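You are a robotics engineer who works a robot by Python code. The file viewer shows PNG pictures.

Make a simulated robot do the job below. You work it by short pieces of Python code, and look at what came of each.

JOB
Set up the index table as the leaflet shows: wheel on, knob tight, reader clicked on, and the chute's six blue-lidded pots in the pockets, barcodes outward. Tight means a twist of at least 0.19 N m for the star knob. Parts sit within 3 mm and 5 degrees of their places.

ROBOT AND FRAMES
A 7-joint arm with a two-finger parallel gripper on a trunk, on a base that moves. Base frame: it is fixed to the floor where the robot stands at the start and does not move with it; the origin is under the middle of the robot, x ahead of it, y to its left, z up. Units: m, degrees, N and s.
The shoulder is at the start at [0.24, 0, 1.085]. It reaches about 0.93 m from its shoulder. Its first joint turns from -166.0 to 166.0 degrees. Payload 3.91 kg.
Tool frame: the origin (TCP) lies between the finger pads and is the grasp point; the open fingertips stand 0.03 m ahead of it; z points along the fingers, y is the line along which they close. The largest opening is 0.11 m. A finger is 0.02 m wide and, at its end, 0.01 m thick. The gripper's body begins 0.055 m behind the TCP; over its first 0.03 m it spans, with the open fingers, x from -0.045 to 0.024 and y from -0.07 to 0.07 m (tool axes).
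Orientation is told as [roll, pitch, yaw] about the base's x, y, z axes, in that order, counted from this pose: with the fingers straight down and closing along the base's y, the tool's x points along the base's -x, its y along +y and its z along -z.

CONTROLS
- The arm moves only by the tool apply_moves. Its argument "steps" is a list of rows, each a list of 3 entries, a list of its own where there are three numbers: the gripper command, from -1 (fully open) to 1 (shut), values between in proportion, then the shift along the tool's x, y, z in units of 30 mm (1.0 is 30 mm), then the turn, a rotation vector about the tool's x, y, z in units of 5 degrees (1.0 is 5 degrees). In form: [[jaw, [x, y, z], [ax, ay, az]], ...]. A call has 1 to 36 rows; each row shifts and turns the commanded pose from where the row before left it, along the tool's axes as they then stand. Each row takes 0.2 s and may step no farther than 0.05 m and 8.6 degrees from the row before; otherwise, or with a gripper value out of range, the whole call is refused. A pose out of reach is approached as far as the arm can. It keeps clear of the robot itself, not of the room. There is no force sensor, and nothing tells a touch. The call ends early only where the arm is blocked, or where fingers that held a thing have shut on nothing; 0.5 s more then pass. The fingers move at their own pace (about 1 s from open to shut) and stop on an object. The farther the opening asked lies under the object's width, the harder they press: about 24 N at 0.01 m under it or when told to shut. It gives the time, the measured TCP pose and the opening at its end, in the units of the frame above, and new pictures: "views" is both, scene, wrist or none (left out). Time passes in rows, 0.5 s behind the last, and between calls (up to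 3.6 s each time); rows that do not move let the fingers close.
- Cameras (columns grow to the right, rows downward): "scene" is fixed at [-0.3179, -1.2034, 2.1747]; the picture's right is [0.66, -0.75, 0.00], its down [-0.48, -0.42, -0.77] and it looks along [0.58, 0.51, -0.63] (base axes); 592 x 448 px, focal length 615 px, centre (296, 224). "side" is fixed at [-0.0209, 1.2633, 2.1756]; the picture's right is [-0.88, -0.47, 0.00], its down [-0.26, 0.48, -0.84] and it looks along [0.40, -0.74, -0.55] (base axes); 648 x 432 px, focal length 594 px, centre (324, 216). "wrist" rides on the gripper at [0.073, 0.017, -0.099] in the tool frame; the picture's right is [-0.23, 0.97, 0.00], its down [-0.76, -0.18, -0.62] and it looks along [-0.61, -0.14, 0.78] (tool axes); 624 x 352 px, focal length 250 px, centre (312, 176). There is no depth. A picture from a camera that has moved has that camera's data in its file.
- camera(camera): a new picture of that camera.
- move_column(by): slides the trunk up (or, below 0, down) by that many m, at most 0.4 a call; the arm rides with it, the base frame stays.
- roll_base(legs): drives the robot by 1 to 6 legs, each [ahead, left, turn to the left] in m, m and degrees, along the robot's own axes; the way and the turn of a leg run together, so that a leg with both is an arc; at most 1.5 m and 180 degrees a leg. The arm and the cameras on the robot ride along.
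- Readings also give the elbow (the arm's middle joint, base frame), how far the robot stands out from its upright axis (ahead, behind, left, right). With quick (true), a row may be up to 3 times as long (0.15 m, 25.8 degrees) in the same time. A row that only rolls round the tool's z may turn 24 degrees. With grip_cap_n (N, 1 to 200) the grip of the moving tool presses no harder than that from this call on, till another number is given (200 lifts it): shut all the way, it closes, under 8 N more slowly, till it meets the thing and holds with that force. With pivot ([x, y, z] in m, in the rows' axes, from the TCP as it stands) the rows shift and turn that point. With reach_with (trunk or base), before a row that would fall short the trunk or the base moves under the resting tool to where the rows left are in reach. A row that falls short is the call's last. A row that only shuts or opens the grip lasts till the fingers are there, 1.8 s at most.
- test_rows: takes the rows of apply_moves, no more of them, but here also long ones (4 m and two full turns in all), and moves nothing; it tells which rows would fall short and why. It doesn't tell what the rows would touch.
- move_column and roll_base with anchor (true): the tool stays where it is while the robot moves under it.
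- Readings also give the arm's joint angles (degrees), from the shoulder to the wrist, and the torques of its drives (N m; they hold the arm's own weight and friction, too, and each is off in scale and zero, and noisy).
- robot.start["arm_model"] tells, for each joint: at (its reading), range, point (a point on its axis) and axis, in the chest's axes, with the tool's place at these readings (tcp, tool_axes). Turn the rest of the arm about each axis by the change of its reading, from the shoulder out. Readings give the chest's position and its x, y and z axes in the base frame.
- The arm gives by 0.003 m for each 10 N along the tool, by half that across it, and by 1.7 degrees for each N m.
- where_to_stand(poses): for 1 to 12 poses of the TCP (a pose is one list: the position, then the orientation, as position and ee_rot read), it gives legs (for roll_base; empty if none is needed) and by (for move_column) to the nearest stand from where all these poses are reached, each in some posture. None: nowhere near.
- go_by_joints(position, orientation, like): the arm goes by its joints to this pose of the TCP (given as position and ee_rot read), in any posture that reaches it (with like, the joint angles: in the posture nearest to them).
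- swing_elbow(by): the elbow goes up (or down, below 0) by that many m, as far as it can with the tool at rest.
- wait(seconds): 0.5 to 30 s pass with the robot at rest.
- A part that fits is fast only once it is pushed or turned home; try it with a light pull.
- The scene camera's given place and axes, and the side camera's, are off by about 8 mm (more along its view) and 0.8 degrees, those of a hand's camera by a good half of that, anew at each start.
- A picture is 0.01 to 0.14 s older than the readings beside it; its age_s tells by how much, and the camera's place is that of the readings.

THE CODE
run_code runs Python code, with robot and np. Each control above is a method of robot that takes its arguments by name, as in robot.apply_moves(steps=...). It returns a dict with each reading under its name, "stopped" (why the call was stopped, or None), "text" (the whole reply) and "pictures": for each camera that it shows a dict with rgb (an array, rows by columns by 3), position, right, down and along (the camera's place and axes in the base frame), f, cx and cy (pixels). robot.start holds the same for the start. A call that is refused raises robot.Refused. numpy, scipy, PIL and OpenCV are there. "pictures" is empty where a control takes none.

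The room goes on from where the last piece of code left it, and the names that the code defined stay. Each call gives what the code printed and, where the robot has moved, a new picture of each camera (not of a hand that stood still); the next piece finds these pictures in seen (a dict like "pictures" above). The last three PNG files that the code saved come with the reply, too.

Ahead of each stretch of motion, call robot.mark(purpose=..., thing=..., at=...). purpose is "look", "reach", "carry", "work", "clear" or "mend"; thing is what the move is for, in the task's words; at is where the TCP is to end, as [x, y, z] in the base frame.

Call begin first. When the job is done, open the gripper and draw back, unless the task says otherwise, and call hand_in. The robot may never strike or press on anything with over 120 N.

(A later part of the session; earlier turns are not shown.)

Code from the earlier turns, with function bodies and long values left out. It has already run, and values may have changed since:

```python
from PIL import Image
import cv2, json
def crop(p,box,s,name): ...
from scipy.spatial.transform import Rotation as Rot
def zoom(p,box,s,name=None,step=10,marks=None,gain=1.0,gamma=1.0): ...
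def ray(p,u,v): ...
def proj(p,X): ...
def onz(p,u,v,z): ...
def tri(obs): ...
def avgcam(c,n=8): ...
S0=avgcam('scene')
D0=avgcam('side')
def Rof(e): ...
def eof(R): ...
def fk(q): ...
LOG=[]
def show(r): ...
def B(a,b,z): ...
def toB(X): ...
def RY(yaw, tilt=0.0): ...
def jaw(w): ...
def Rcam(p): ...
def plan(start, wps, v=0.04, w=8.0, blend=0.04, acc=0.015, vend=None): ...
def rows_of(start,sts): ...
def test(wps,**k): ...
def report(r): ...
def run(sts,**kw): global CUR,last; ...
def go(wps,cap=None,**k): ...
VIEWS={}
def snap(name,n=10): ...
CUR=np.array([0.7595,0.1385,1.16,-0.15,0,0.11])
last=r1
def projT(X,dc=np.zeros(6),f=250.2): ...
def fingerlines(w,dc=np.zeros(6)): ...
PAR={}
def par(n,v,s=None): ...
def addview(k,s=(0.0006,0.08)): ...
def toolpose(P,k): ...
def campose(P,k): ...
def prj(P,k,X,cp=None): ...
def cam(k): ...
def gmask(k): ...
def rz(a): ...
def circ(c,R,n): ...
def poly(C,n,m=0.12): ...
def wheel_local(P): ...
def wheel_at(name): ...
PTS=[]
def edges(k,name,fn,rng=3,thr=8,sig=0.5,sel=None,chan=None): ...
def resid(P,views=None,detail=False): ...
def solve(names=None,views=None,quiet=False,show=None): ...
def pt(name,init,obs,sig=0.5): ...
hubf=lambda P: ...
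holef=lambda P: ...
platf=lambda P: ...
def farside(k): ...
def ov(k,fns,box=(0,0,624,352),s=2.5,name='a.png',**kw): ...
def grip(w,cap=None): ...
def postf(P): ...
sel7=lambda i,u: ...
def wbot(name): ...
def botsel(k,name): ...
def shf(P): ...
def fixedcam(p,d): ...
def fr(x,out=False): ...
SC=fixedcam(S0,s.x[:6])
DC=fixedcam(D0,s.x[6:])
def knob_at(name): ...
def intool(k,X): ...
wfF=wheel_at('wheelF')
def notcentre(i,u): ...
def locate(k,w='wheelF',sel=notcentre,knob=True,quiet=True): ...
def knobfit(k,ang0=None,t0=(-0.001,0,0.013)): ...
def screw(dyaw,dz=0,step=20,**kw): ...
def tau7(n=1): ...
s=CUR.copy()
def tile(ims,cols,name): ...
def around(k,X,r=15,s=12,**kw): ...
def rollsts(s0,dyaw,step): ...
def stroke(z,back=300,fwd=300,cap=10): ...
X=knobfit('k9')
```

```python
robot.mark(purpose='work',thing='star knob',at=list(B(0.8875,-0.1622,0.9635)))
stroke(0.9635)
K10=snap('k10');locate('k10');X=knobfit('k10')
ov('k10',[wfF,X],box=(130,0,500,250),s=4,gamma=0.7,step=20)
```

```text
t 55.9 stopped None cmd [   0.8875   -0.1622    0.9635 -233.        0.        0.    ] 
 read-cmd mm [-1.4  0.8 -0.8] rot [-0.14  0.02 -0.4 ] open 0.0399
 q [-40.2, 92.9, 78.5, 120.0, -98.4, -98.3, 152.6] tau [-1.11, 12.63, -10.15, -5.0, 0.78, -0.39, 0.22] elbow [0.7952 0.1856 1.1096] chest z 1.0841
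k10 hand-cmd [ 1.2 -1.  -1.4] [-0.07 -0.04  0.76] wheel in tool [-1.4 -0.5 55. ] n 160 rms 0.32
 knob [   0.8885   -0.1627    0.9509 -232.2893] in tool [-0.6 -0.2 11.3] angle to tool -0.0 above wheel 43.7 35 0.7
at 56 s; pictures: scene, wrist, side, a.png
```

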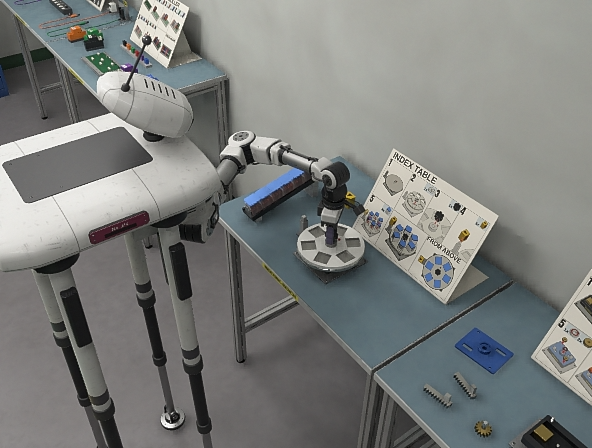

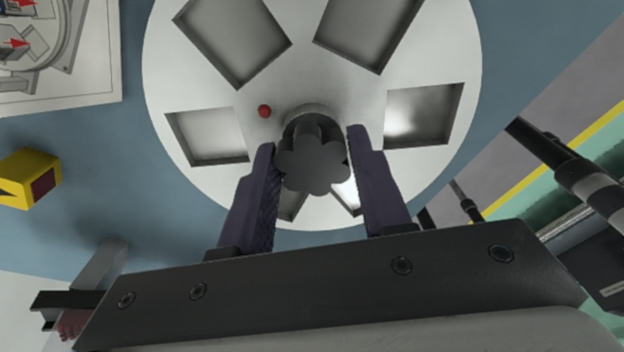

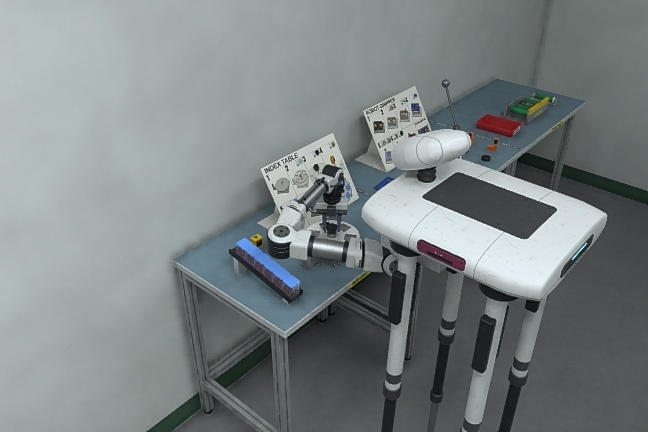

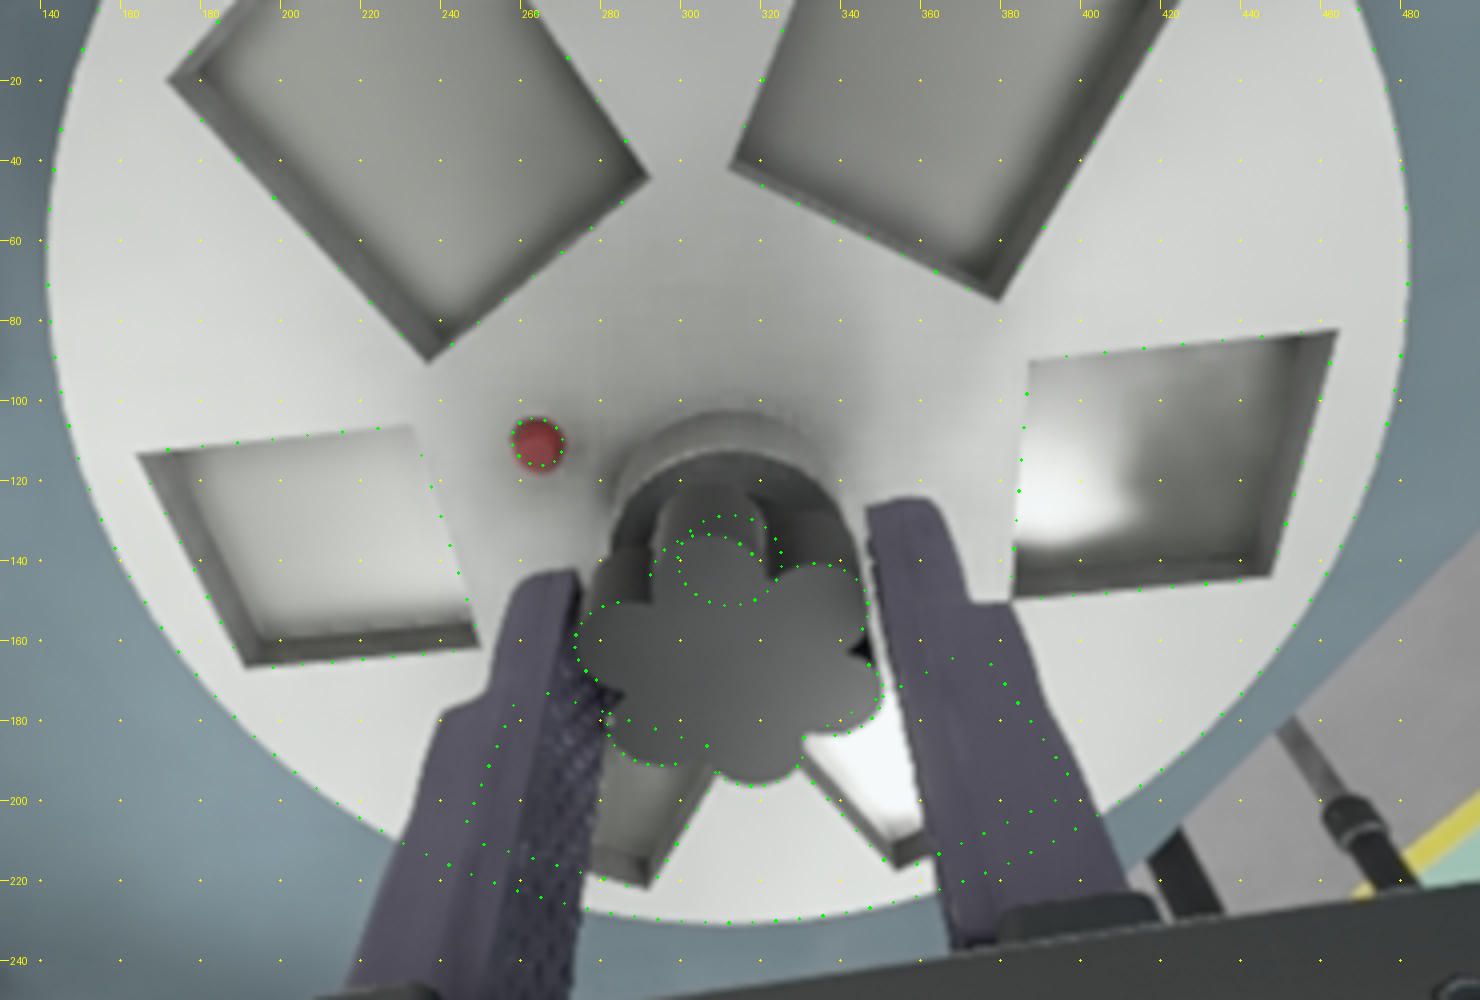

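```python
robot.mark(purpose='work',thing='star knob',at=list(B(0.8875,-0.1622,0.9627)))
stroke(0.9627)
K11=snap('k11');locate('k11');X=knobfit('k11')
ov('k11',[wfF,X],box=(130,0,500,250),s=3,gamma=0.7,step=20)
```

```text
t 65.3 stopped None cmd [   0.8875   -0.1622    0.9627 -233.        0.        0.    ] 
 read-cmd mm [-0.6  0.8 -0.6] rot [-0.02 -0.14 -0.1 ] open 0.0399
 q [-39.7, 90.5, 77.4, 120.2, -96.7, -100.6, 151.8] tau [0.12, 13.57, -11.42, -3.46, 0.23, 0.29, 0.24] elbow [0.7949 0.1825 1.0945] chest z 1.0857
k11 hand-cmd [ 0.7 -0.5 -1.7] [ 0.04 -0.12  0.02] wheel in tool [-0.7 -0.4 53.8] n 161 rms 0.34
 knob [   0.8883   -0.1625    0.9496 -233.1377] in tool [-0.1 -0.1 11.4] angle to tool -0.2 above wheel 42.4 39 0.64
at 65 s; pictures: scene, wrist, side, a.png
```

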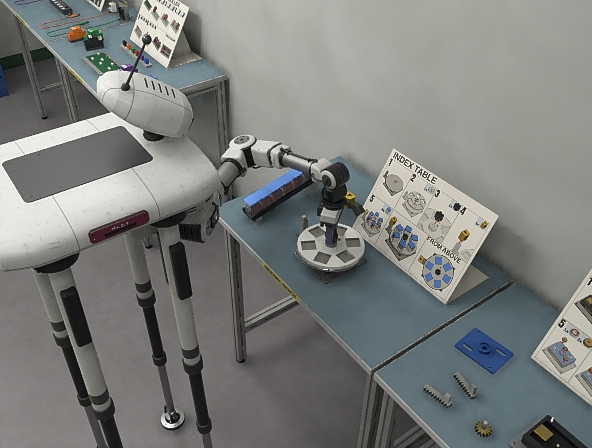

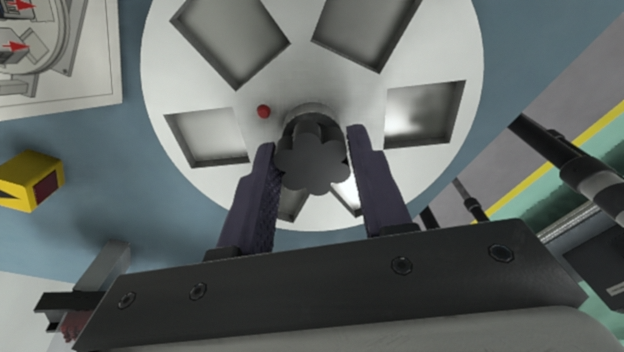

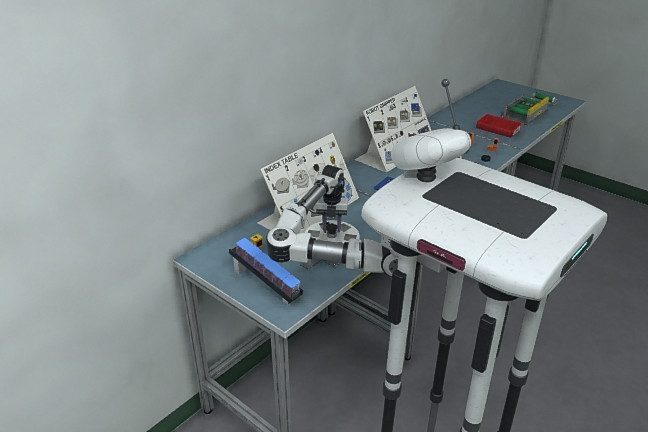

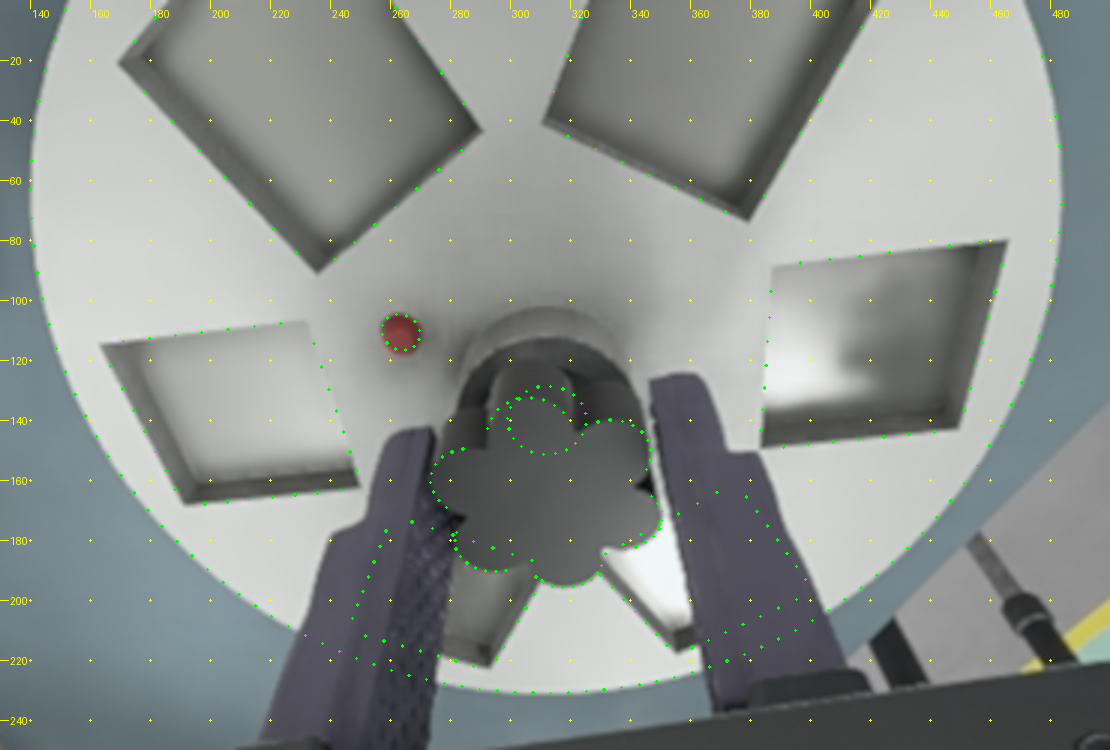

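```python
robot.mark(purpose='work',thing='star knob',at=list(B(0.8875,-0.1622,0.9618)))
stroke(0.9618)
K12=snap('k12');locate('k12');X=knobfit('k12')
ov('k12',[wfF,X],box=(130,0,500,250),s=3,gamma=0.7,step=20)
```

```text
t 75.1 stopped None cmd [   0.8875   -0.1622    0.9618 -233.        0.        0.    ] 
 read-cmd mm [-1.9  1.3  1. ] rot [-0.06  0.08  0.  ] open 0.0411
 q [-39.6, 90.6, 77.4, 120.0, -96.9, -100.7, 151.7] tau [0.0, 10.85, -7.16, -2.56, 0.25, 0.49, 0.31] elbow [0.7976 0.1813 1.0975] chest z 1.0871
k12 hand-cmd [ 0.8 -0.6  0.7] [ 0.11 -0.05  0.14] wheel in tool [-0.8 -0.5 55.3] n 160 rms 0.29
 knob [   0.888    -0.1625    0.9487 -218.1649] in tool [-0.4  0.  13.8] angle to tool 14.7 above wheel 41.5 38 0.47
at 75 s; pictures: scene, wrist, side, a.png
```

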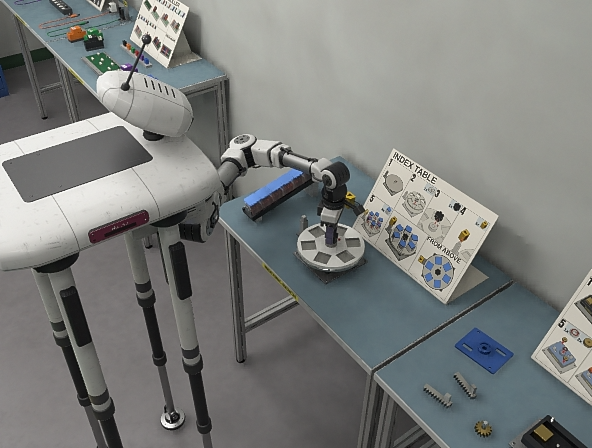

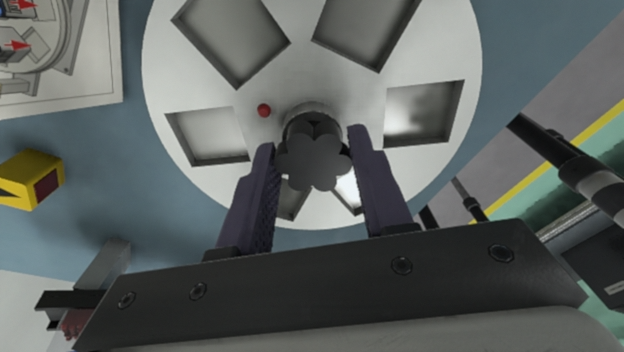

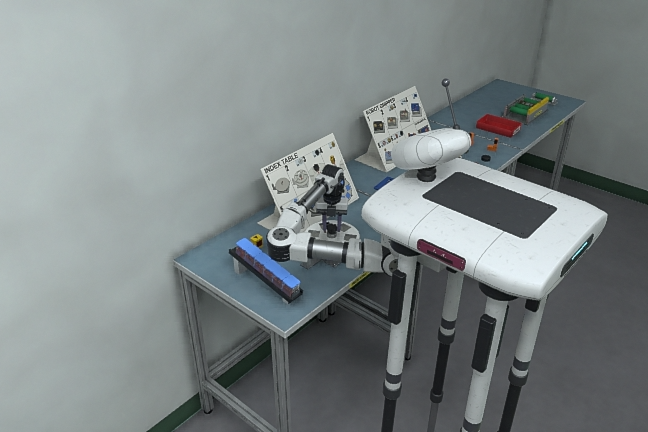

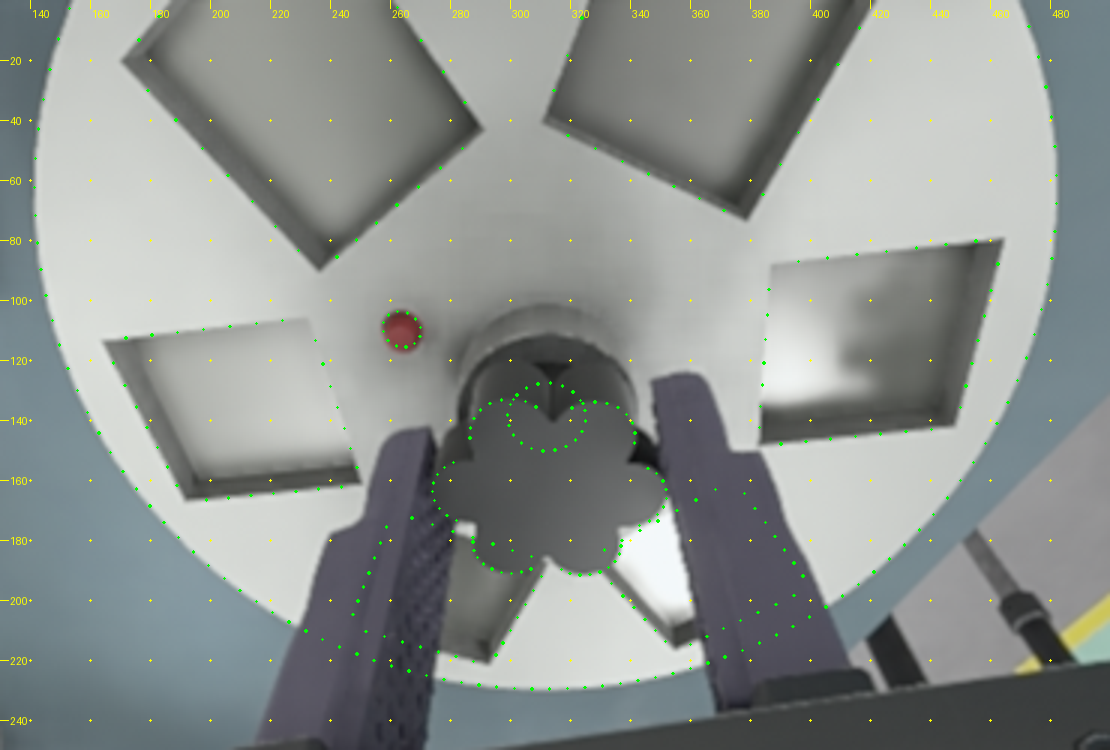

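```python
base7=[r['joint torques'][6] for c,r in LOG[:12]];print('idle tau7',np.mean(base7),np.std(base7))
robot.mark(purpose='work',thing='star knob',at=list(B(*CUR[:3])))
sts=[CUR.copy()]+[CUR+np.array([0,0,0,-x,0,0]) for x in(1,4,7,10)]
run(sts,grip_cap_n=200)
K13=snap('k13');locate('k13');X=knobfit('k13')
ov('k13',[wfF,X],box=(130,0,500,250),s=3,gamma=0.7,step=20)
```

```text
idle tau7 0.2075 0.033942353090693836
t 76.5 stopped None cmd [   0.8875   -0.1622    0.9618 -243.        0.        0.    ] 
 read-cmd mm [-1.8  1.1  0.5] rot [-0.13 -0.18  0.2 ] open 0.0396
 q [-39.6, 89.7, 76.9, 120.2, -96.3, -101.3, 161.4] tau [0.38, 11.11, -7.7, -2.64, 0.32, 0.07, 0.43] elbow [0.7996 0.1786 1.0937] chest z 1.087
k13 hand-cmd [ 0.8 -0.8  0.2] [-0.08 -0.18  1.11] wheel in tool [-1.2 -0.4 54.8] n 170 rms 0.42
 knob [   0.888    -0.1625    0.9487 -218.0854] in tool [-0.7  0.  13.3] angle to tool 23.8 above wheel 41.6 38 0.66
at 76 s; pictures: scene, wrist, side, a.png
```

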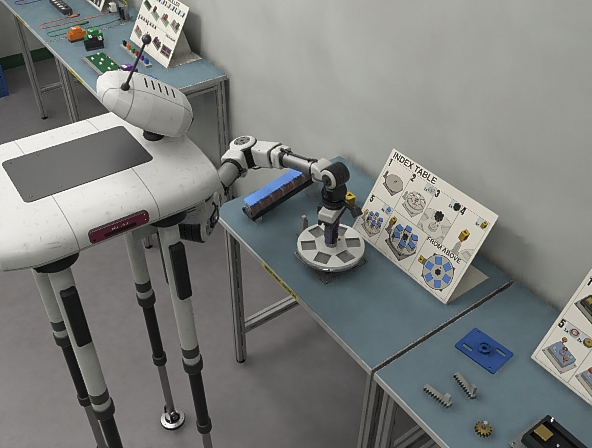

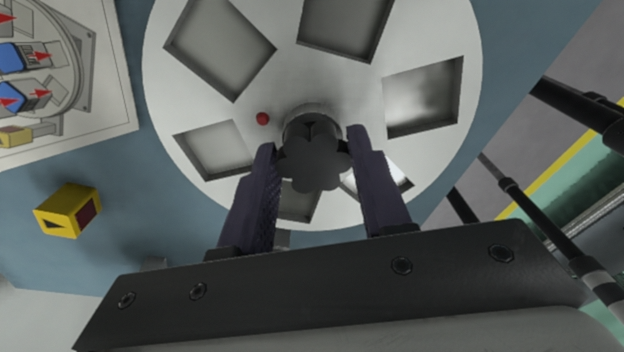

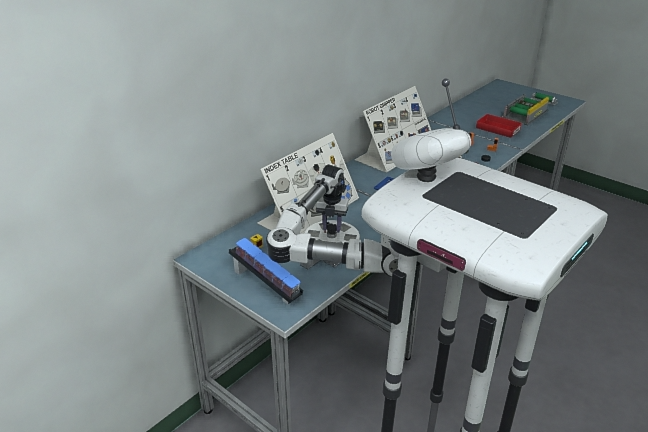

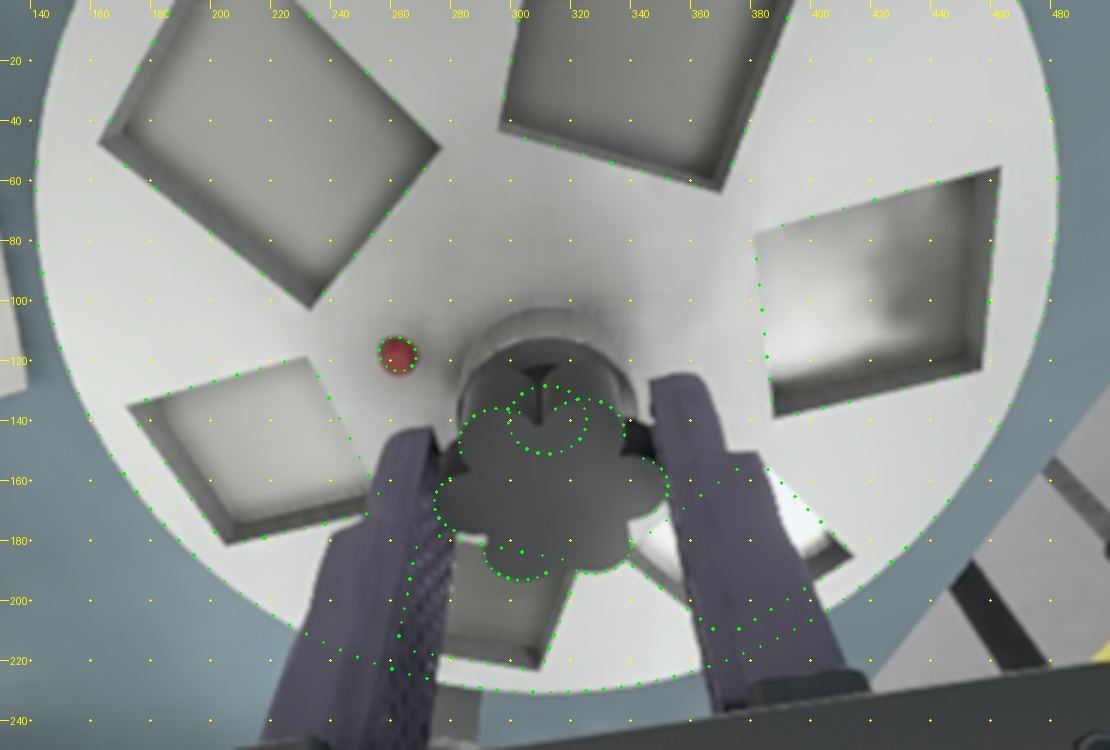

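```python
run([CUR+np.array([0,0,0,-x,0,0]) for x in(3,6,8.3)])
K14=snap('k14');locate('k14');X=knobfit('k14',-218)
zoom(K14,(0,150,160,290),8,'a.png')
zoom(K13,(10,160,130,260),10,'b.png')
```

```text
t 77.3 stopped None cmd [   0.8875   -0.1622    0.9618 -251.3       0.        0.    ] 
 read-cmd mm [-0.7 -0.3  1.1] rot [-0.16 -0.16  1.5 ] open 0.0393
 q [-39.5, 89.1, 76.6, 120.2, -95.9, -101.7, 168.5] tau [0.88, 11.16, -7.7, -2.48, 0.16, 0.15, 0.91] elbow [0.7985 0.1819 1.0883] chest z 1.0871
k14 hand-cmd [ 0.7 -0.8 -0.1] [-0.19 -0.16  2.25] wheel in tool [-1.3 -0.3 54.6] n 176 rms 0.45
 knob [   0.888    -0.1625    0.9486 -218.0375] in tool [-0.6 -0.  13.1] angle to tool -29.0 above wheel 41.5 37 0.7
at 77 s; pictures: scene, wrist, side, a.png, b.png
```

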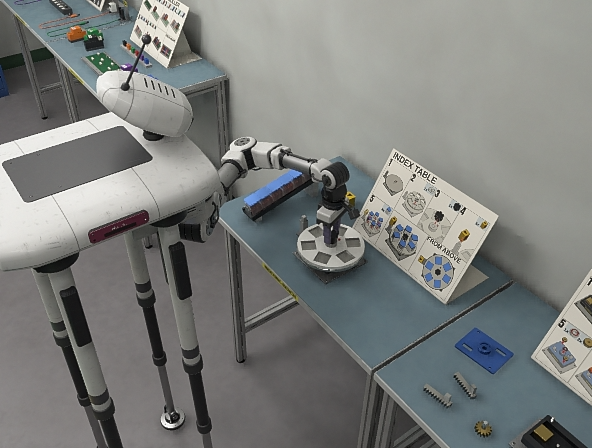

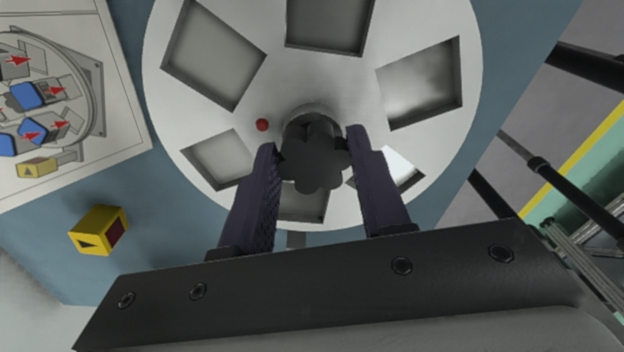

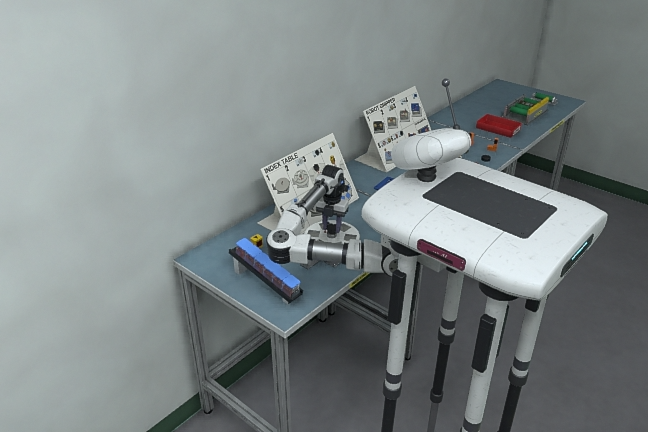

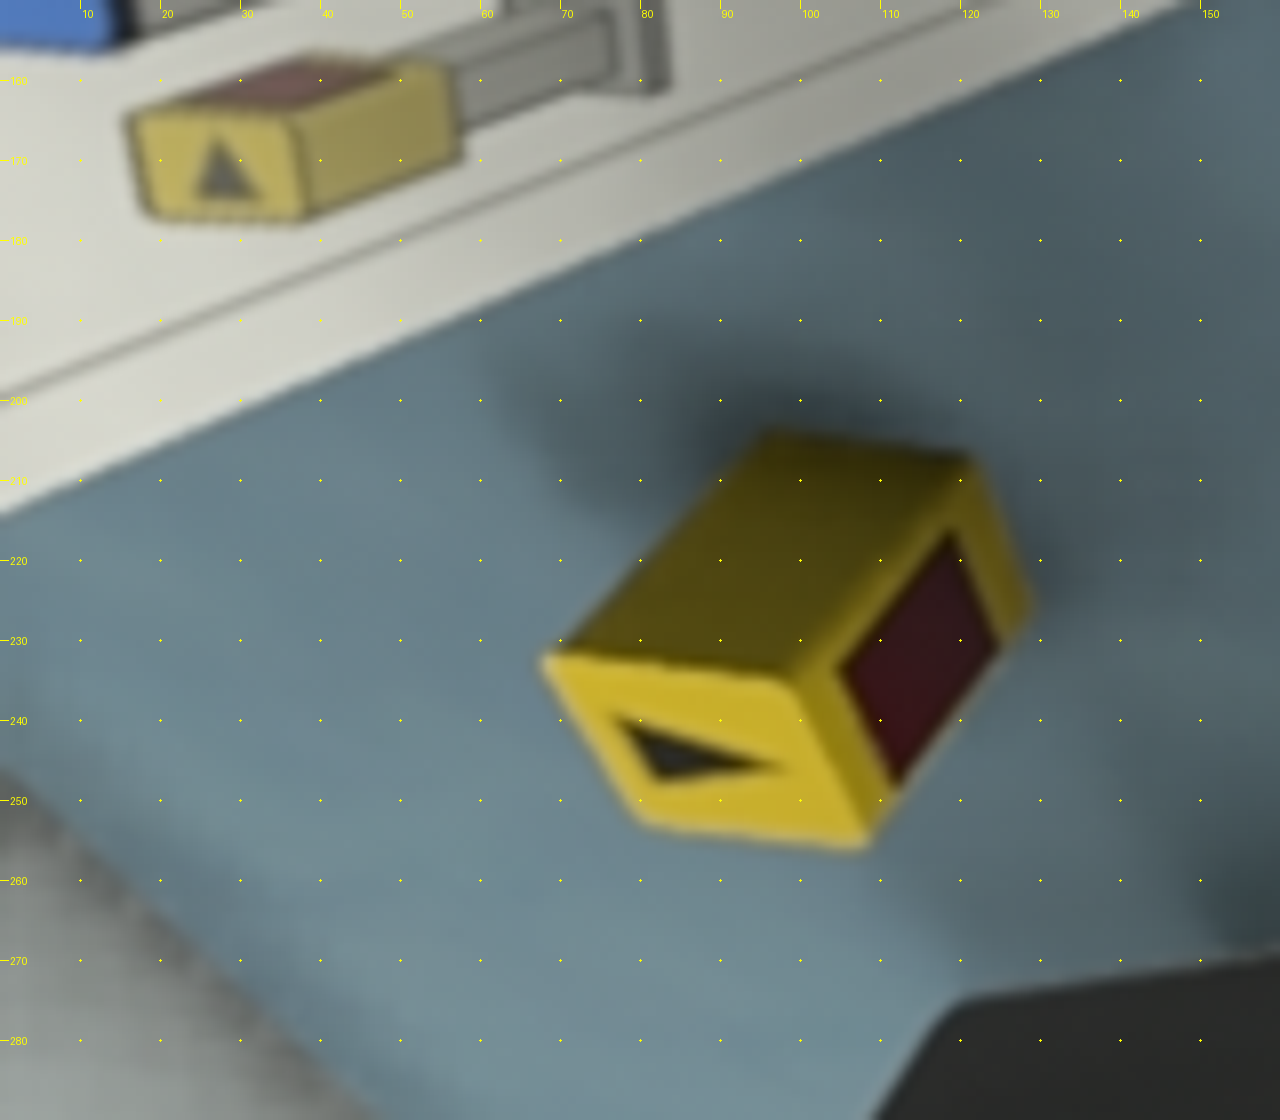

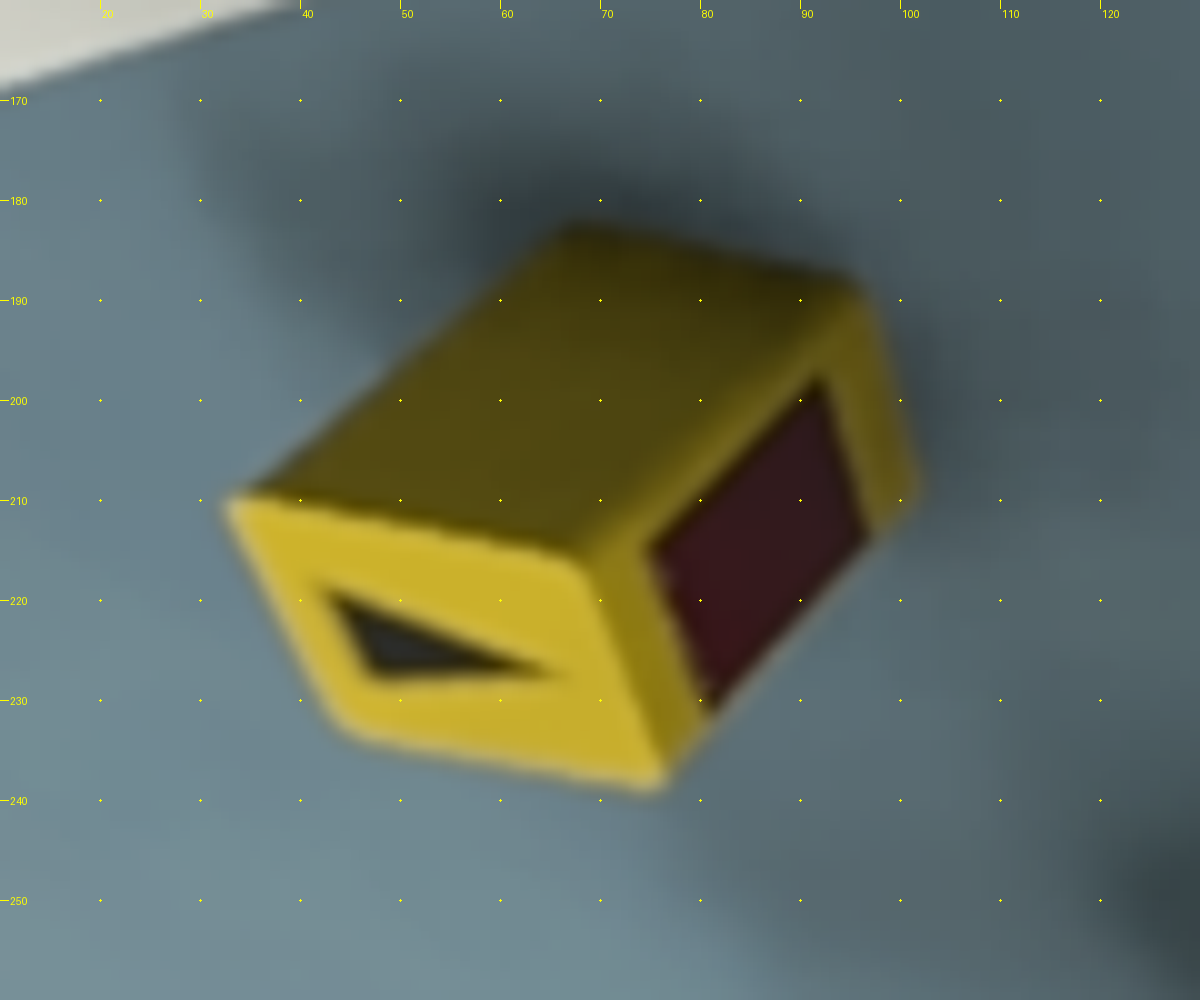

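```python
par('rshape',[0.016,0.019,0.042],0.01);par('reader0',[1.107,0.016,0.89,-5])
def rcorners(P,n):
    r=P[n];ha,hb,H=P['rshape'];M=rz(r[3])
    if len(r)>4: M=Rot.from_rotvec([r[4],r[5],0],degrees=True).as_matrix()@M
    return np.array([[ha,-hb,0],[-ha,-hb,0],[-ha,hb,0],[ha,hb,0],[ha,-hb,-H],[-ha,-hb,-H],[-ha,hb,-H],[ha,hb,-H]])@M.T+r[:3]
PTS.append(('k14','rd',lambda P:rcorners(P,'reader0')[:7],[(66.8,231),(99,234.7),(109,256.7),(79.7,253.3),(95.5,203),(122,206.3),(129.5,226)],0.6))
PTS.append(('k13','rd',lambda P:rcorners(P,'reader0')[:7],[(31.5,209),(68.3,215.7),(76.7,239.7),(43.7,233.5),(66,181.3),(96,187.5),(102.3,209.3)],0.6))
PTS.append(('w1','rd',lambda P:rcorners(P,'reader0')[:4],[(287.7,235.3),(284.7,225.5),(302,223.7),(304.7,233.3)],0.6))
solve(['reader0','rshape'],views=['k13','k14','w1'])
r0=PAR['reader0'];yr=r0[3]-180
wps=[[0.8875,-0.1622,1.03,-240,0,0.06],[0.99,-0.045,1.03,-198,0,0.062],[r0[0],r0[1],1.0,yr,0,0.062],[r0[0],r0[1],0.955,yr,0,0.062]]
test(wps,blend=[0.025,0.05,0.03])
```

```text
reader0 [ 1.1076  0.0166  0.8895 -4.4731] +- [0.0005 0.0006 0.0004 0.4987]
rshape [0.0149 0.0192 0.042 ] +- [0.0002 0.0003 0.0004]
{('w1', 'wheel0'): (248, 0.43), ('w1', 'plat'): (56, 0.47), ('k13', 'wheelF'): (170, 0.42), ('k14', 'wheelF'): (176, 0.45), ('w1', 'hub', 0): (2, 1.05), ('w1', 'hole', 1): (2, 0.91), ('w1', 'sptop', 6): (2, 1.47), ('w1', 'pintop', 8): (2, 0.65), ('w1', 'posttop', 10): (2, 0.72), ('w1', 'knob', 17): (2, 0.76), ('w1', 'leafBL', 18): (2, 0.39), ('k14', 'rd', 22): (14, 0.91), ('k13', 'rd', 23): (14, 0.77), ('w1', 'rd', 24): (8, 0.86), 'fing': (14, 0.65), 'axis': (2, 0.15), 'z1': (1, 0.11), 'posttop': (3, 0.07), 'wF': (4, 1.44)}
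14 rows
every row is in reach
at 77 s; pictures: scene, wrist, side
```

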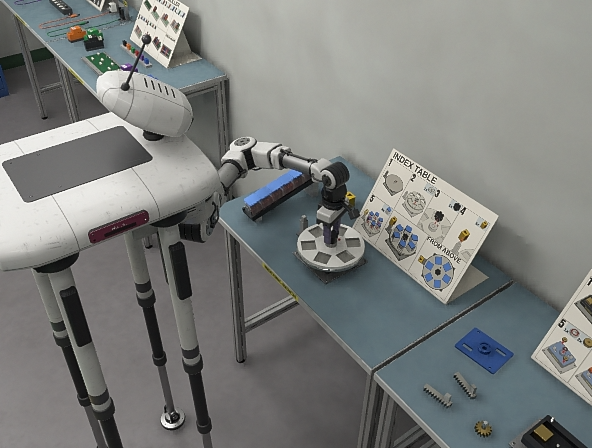

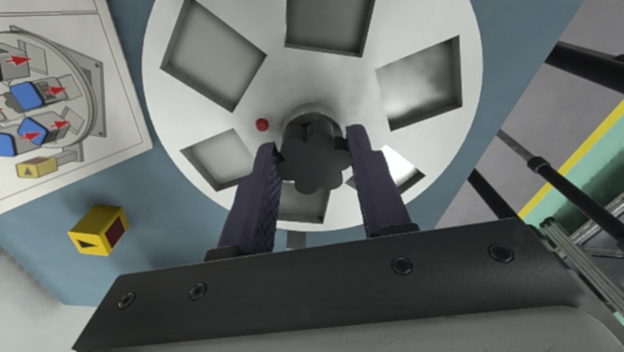

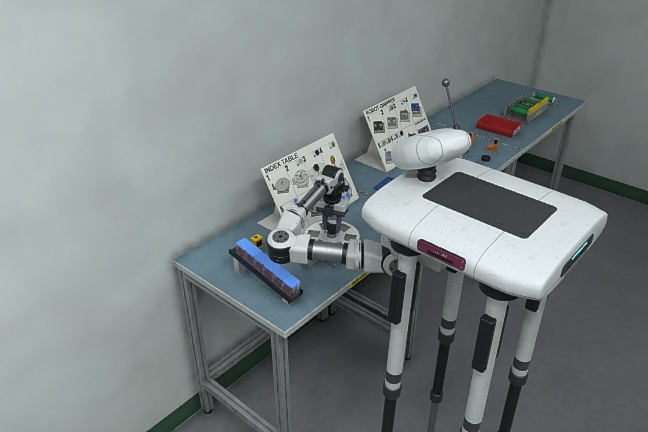

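```python
robot.mark(purpose='clear',thing='star knob',at=list(B(*CUR[:3])))
grip(0.06)
g=[r0[0],r0[1],0.897,yr,0,0.062]
robot.mark(purpose='reach',thing='reader',at=list(B(*g[:3])))
go(wps[:3]+[g],blend=[0.025,0.05,0.035],vend=0.008)
R1=snap('r1');addview('r1',(0.0015,0.15))
def rbox(n):
    def f(P):
        C=rcorners(P,n);return poly(C[:4],8,0.15)
    return f
ov('r1',[rbox('reader0')],step=20)
```

```text
t 78.0 stopped None cmd [   0.8875   -0.1622    0.9618 -251.3       0.        0.06  ] 
 read-cmd mm [-0.1 -0.1 -0.3] rot [-0.    0.32  0.2 ] open 0.0601
 q [-39.3, 89.1, 76.7, 119.9, -96.1, -102.0, 169.8] tau [1.02, 10.97, -8.88, -3.28, 0.04, 0.16, 0.21] elbow [0.8005 0.1851 1.09  ] chest z 1.087
t 81.5 stopped None cmd [   1.1076    0.0166    0.897  -184.4731    0.        0.062 ] 
 read-cmd mm [ 0.3 -1.1 -0.3] rot [ 0.11  0.09 -0.33] open 0.0601
 q [-41.6, 90.9, 88.0, 75.9, -90.5, -92.4, 150.3] tau [-0.24, 17.77, -9.28, -1.69, 0.21, 0.35, 0.22] elbow [0.7908 0.1885 1.0862] chest z 1.0807
at 82 s; pictures: scene, wrist, side, a.png
```

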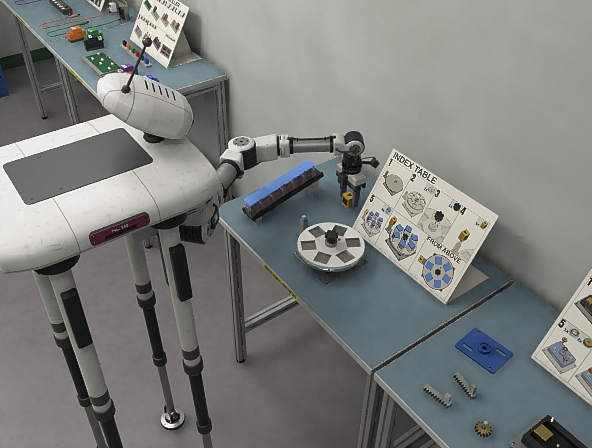

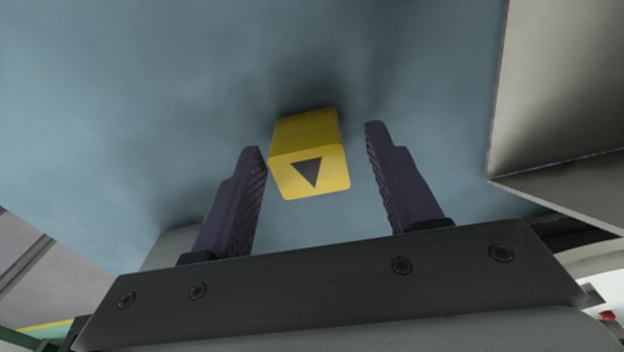

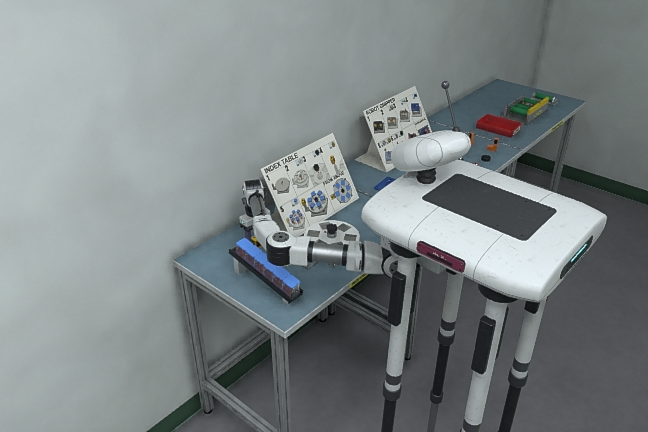

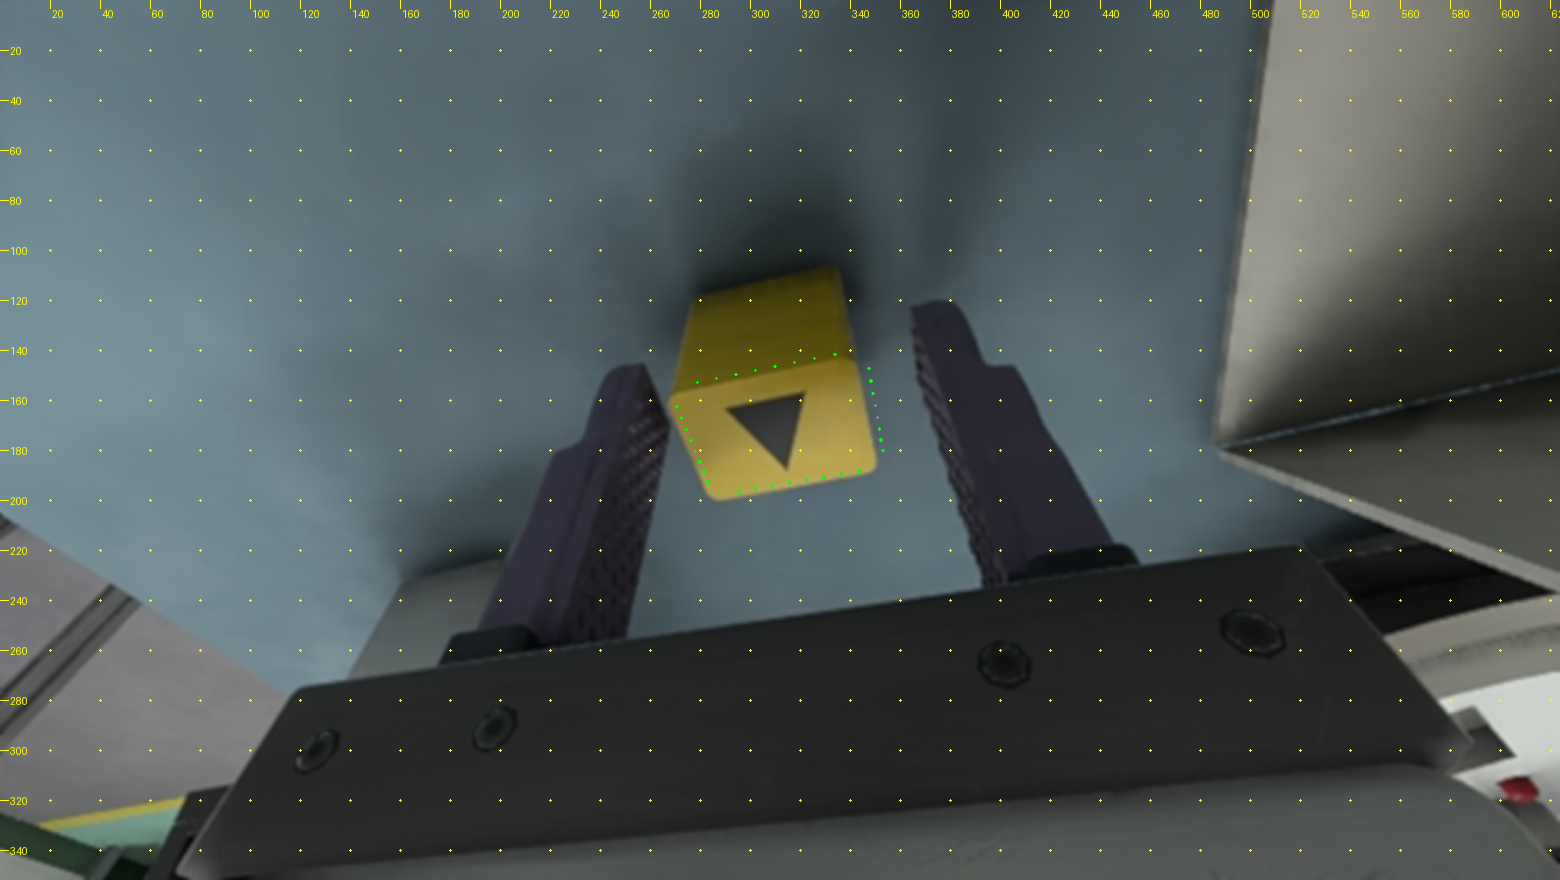

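```python
r=grip(0,cap=14)
R2=snap('r2');addview('r2',(0.0015,0.15))
assert 0.033<r['opening']<0.041
po=PAR['post'];print(po)
h=[po[0]-0.0003,po[1],1.0,-89.4,0,0]
robot.mark(purpose='carry',thing='reader',at=list(B(po[0],po[1],0.958)))
go([[CUR[0]-0.005,CUR[1],1.0,-180,0,0],[h[0]+0.01,h[1],1.025,-92,0,0],h],blend=[0.05,0.02],vend=0.006)
R3=snap('r3');locate('r3',sel=lambda i,u:i<288 and not(255<u[0]<360 and u[1]<205))
ov('r3',[wfF,postf,shf(PAR)],step=20)
# leaflet, rectified
def rect(c,O,U,V,w,h_):
    x,y=np.meshgrid((np.arange(w)+.5)/w,(np.arange(h_)+.5)/h_)
    uv=proj(c,O+x[...,None]*U+y[...,None]*V)-0.5
    return cv2.remap(np.array(c['rgb'],np.float32),uv[...,0].astype(np.float32),uv[...,1].astype(np.float32),cv2.INTER_CUBIC)
SC['rgb']=S0['rgb'];DC['rgb']=D0['rgb']
TL=np.array([1.1831,-0.0932,1.1129]);TR=np.array([1.1892,-0.5133,1.1125]);BL=np.array([1.0324,-0.0946,0.8522])
tile([zoom(rect(c,TL,TR-TL,BL-TL,1260,900),(780,430,1260,900),1.5,None,step=50) for c in(SC,cam('w1'))],2,'b.png')
```

```text
t 82.9 stopped None cmd [   1.1076    0.0166    0.897  -184.4731    0.        0.    ] 
 read-cmd mm [-0.  -1.5 -0.2] rot [ 0.11  0.09 -0.33] open 0.038
 q [-41.6, 90.9, 87.9, 76.0, -90.5, -92.4, 150.2] tau [0.06, 17.35, -9.31, -2.47, 0.19, 0.23, 0.24] elbow [0.7885 0.1909 1.0883] chest z 1.0807
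[ 0.8867 -0.0233  0.9256  0.6301  0.0049]
t 87.0 stopped None cmd [  0.8864  -0.0233   1.     -89.4      0.       0.    ] 
 read-cmd mm [-0.5  0.2 -0.7] rot [-0.   0.1 -0.2] open 0.0379
 q [-64.1, 105.0, 77.7, 122.8, -109.3, -91.9, 28.8] tau [0.31, 10.32, -8.6, -4.88, 0.15, 0.27, 0.3] elbow [0.6804 0.2733 1.1819] chest z 1.081
r3 hand-cmd [ 0.3  0.8 -1.1] [-0.17  0.08 -0.07] wheel in tool [-139.1    0.3   92.2] n 45 rms 0.45
at 87 s; pictures: scene, wrist, side, a.png, b.png
```

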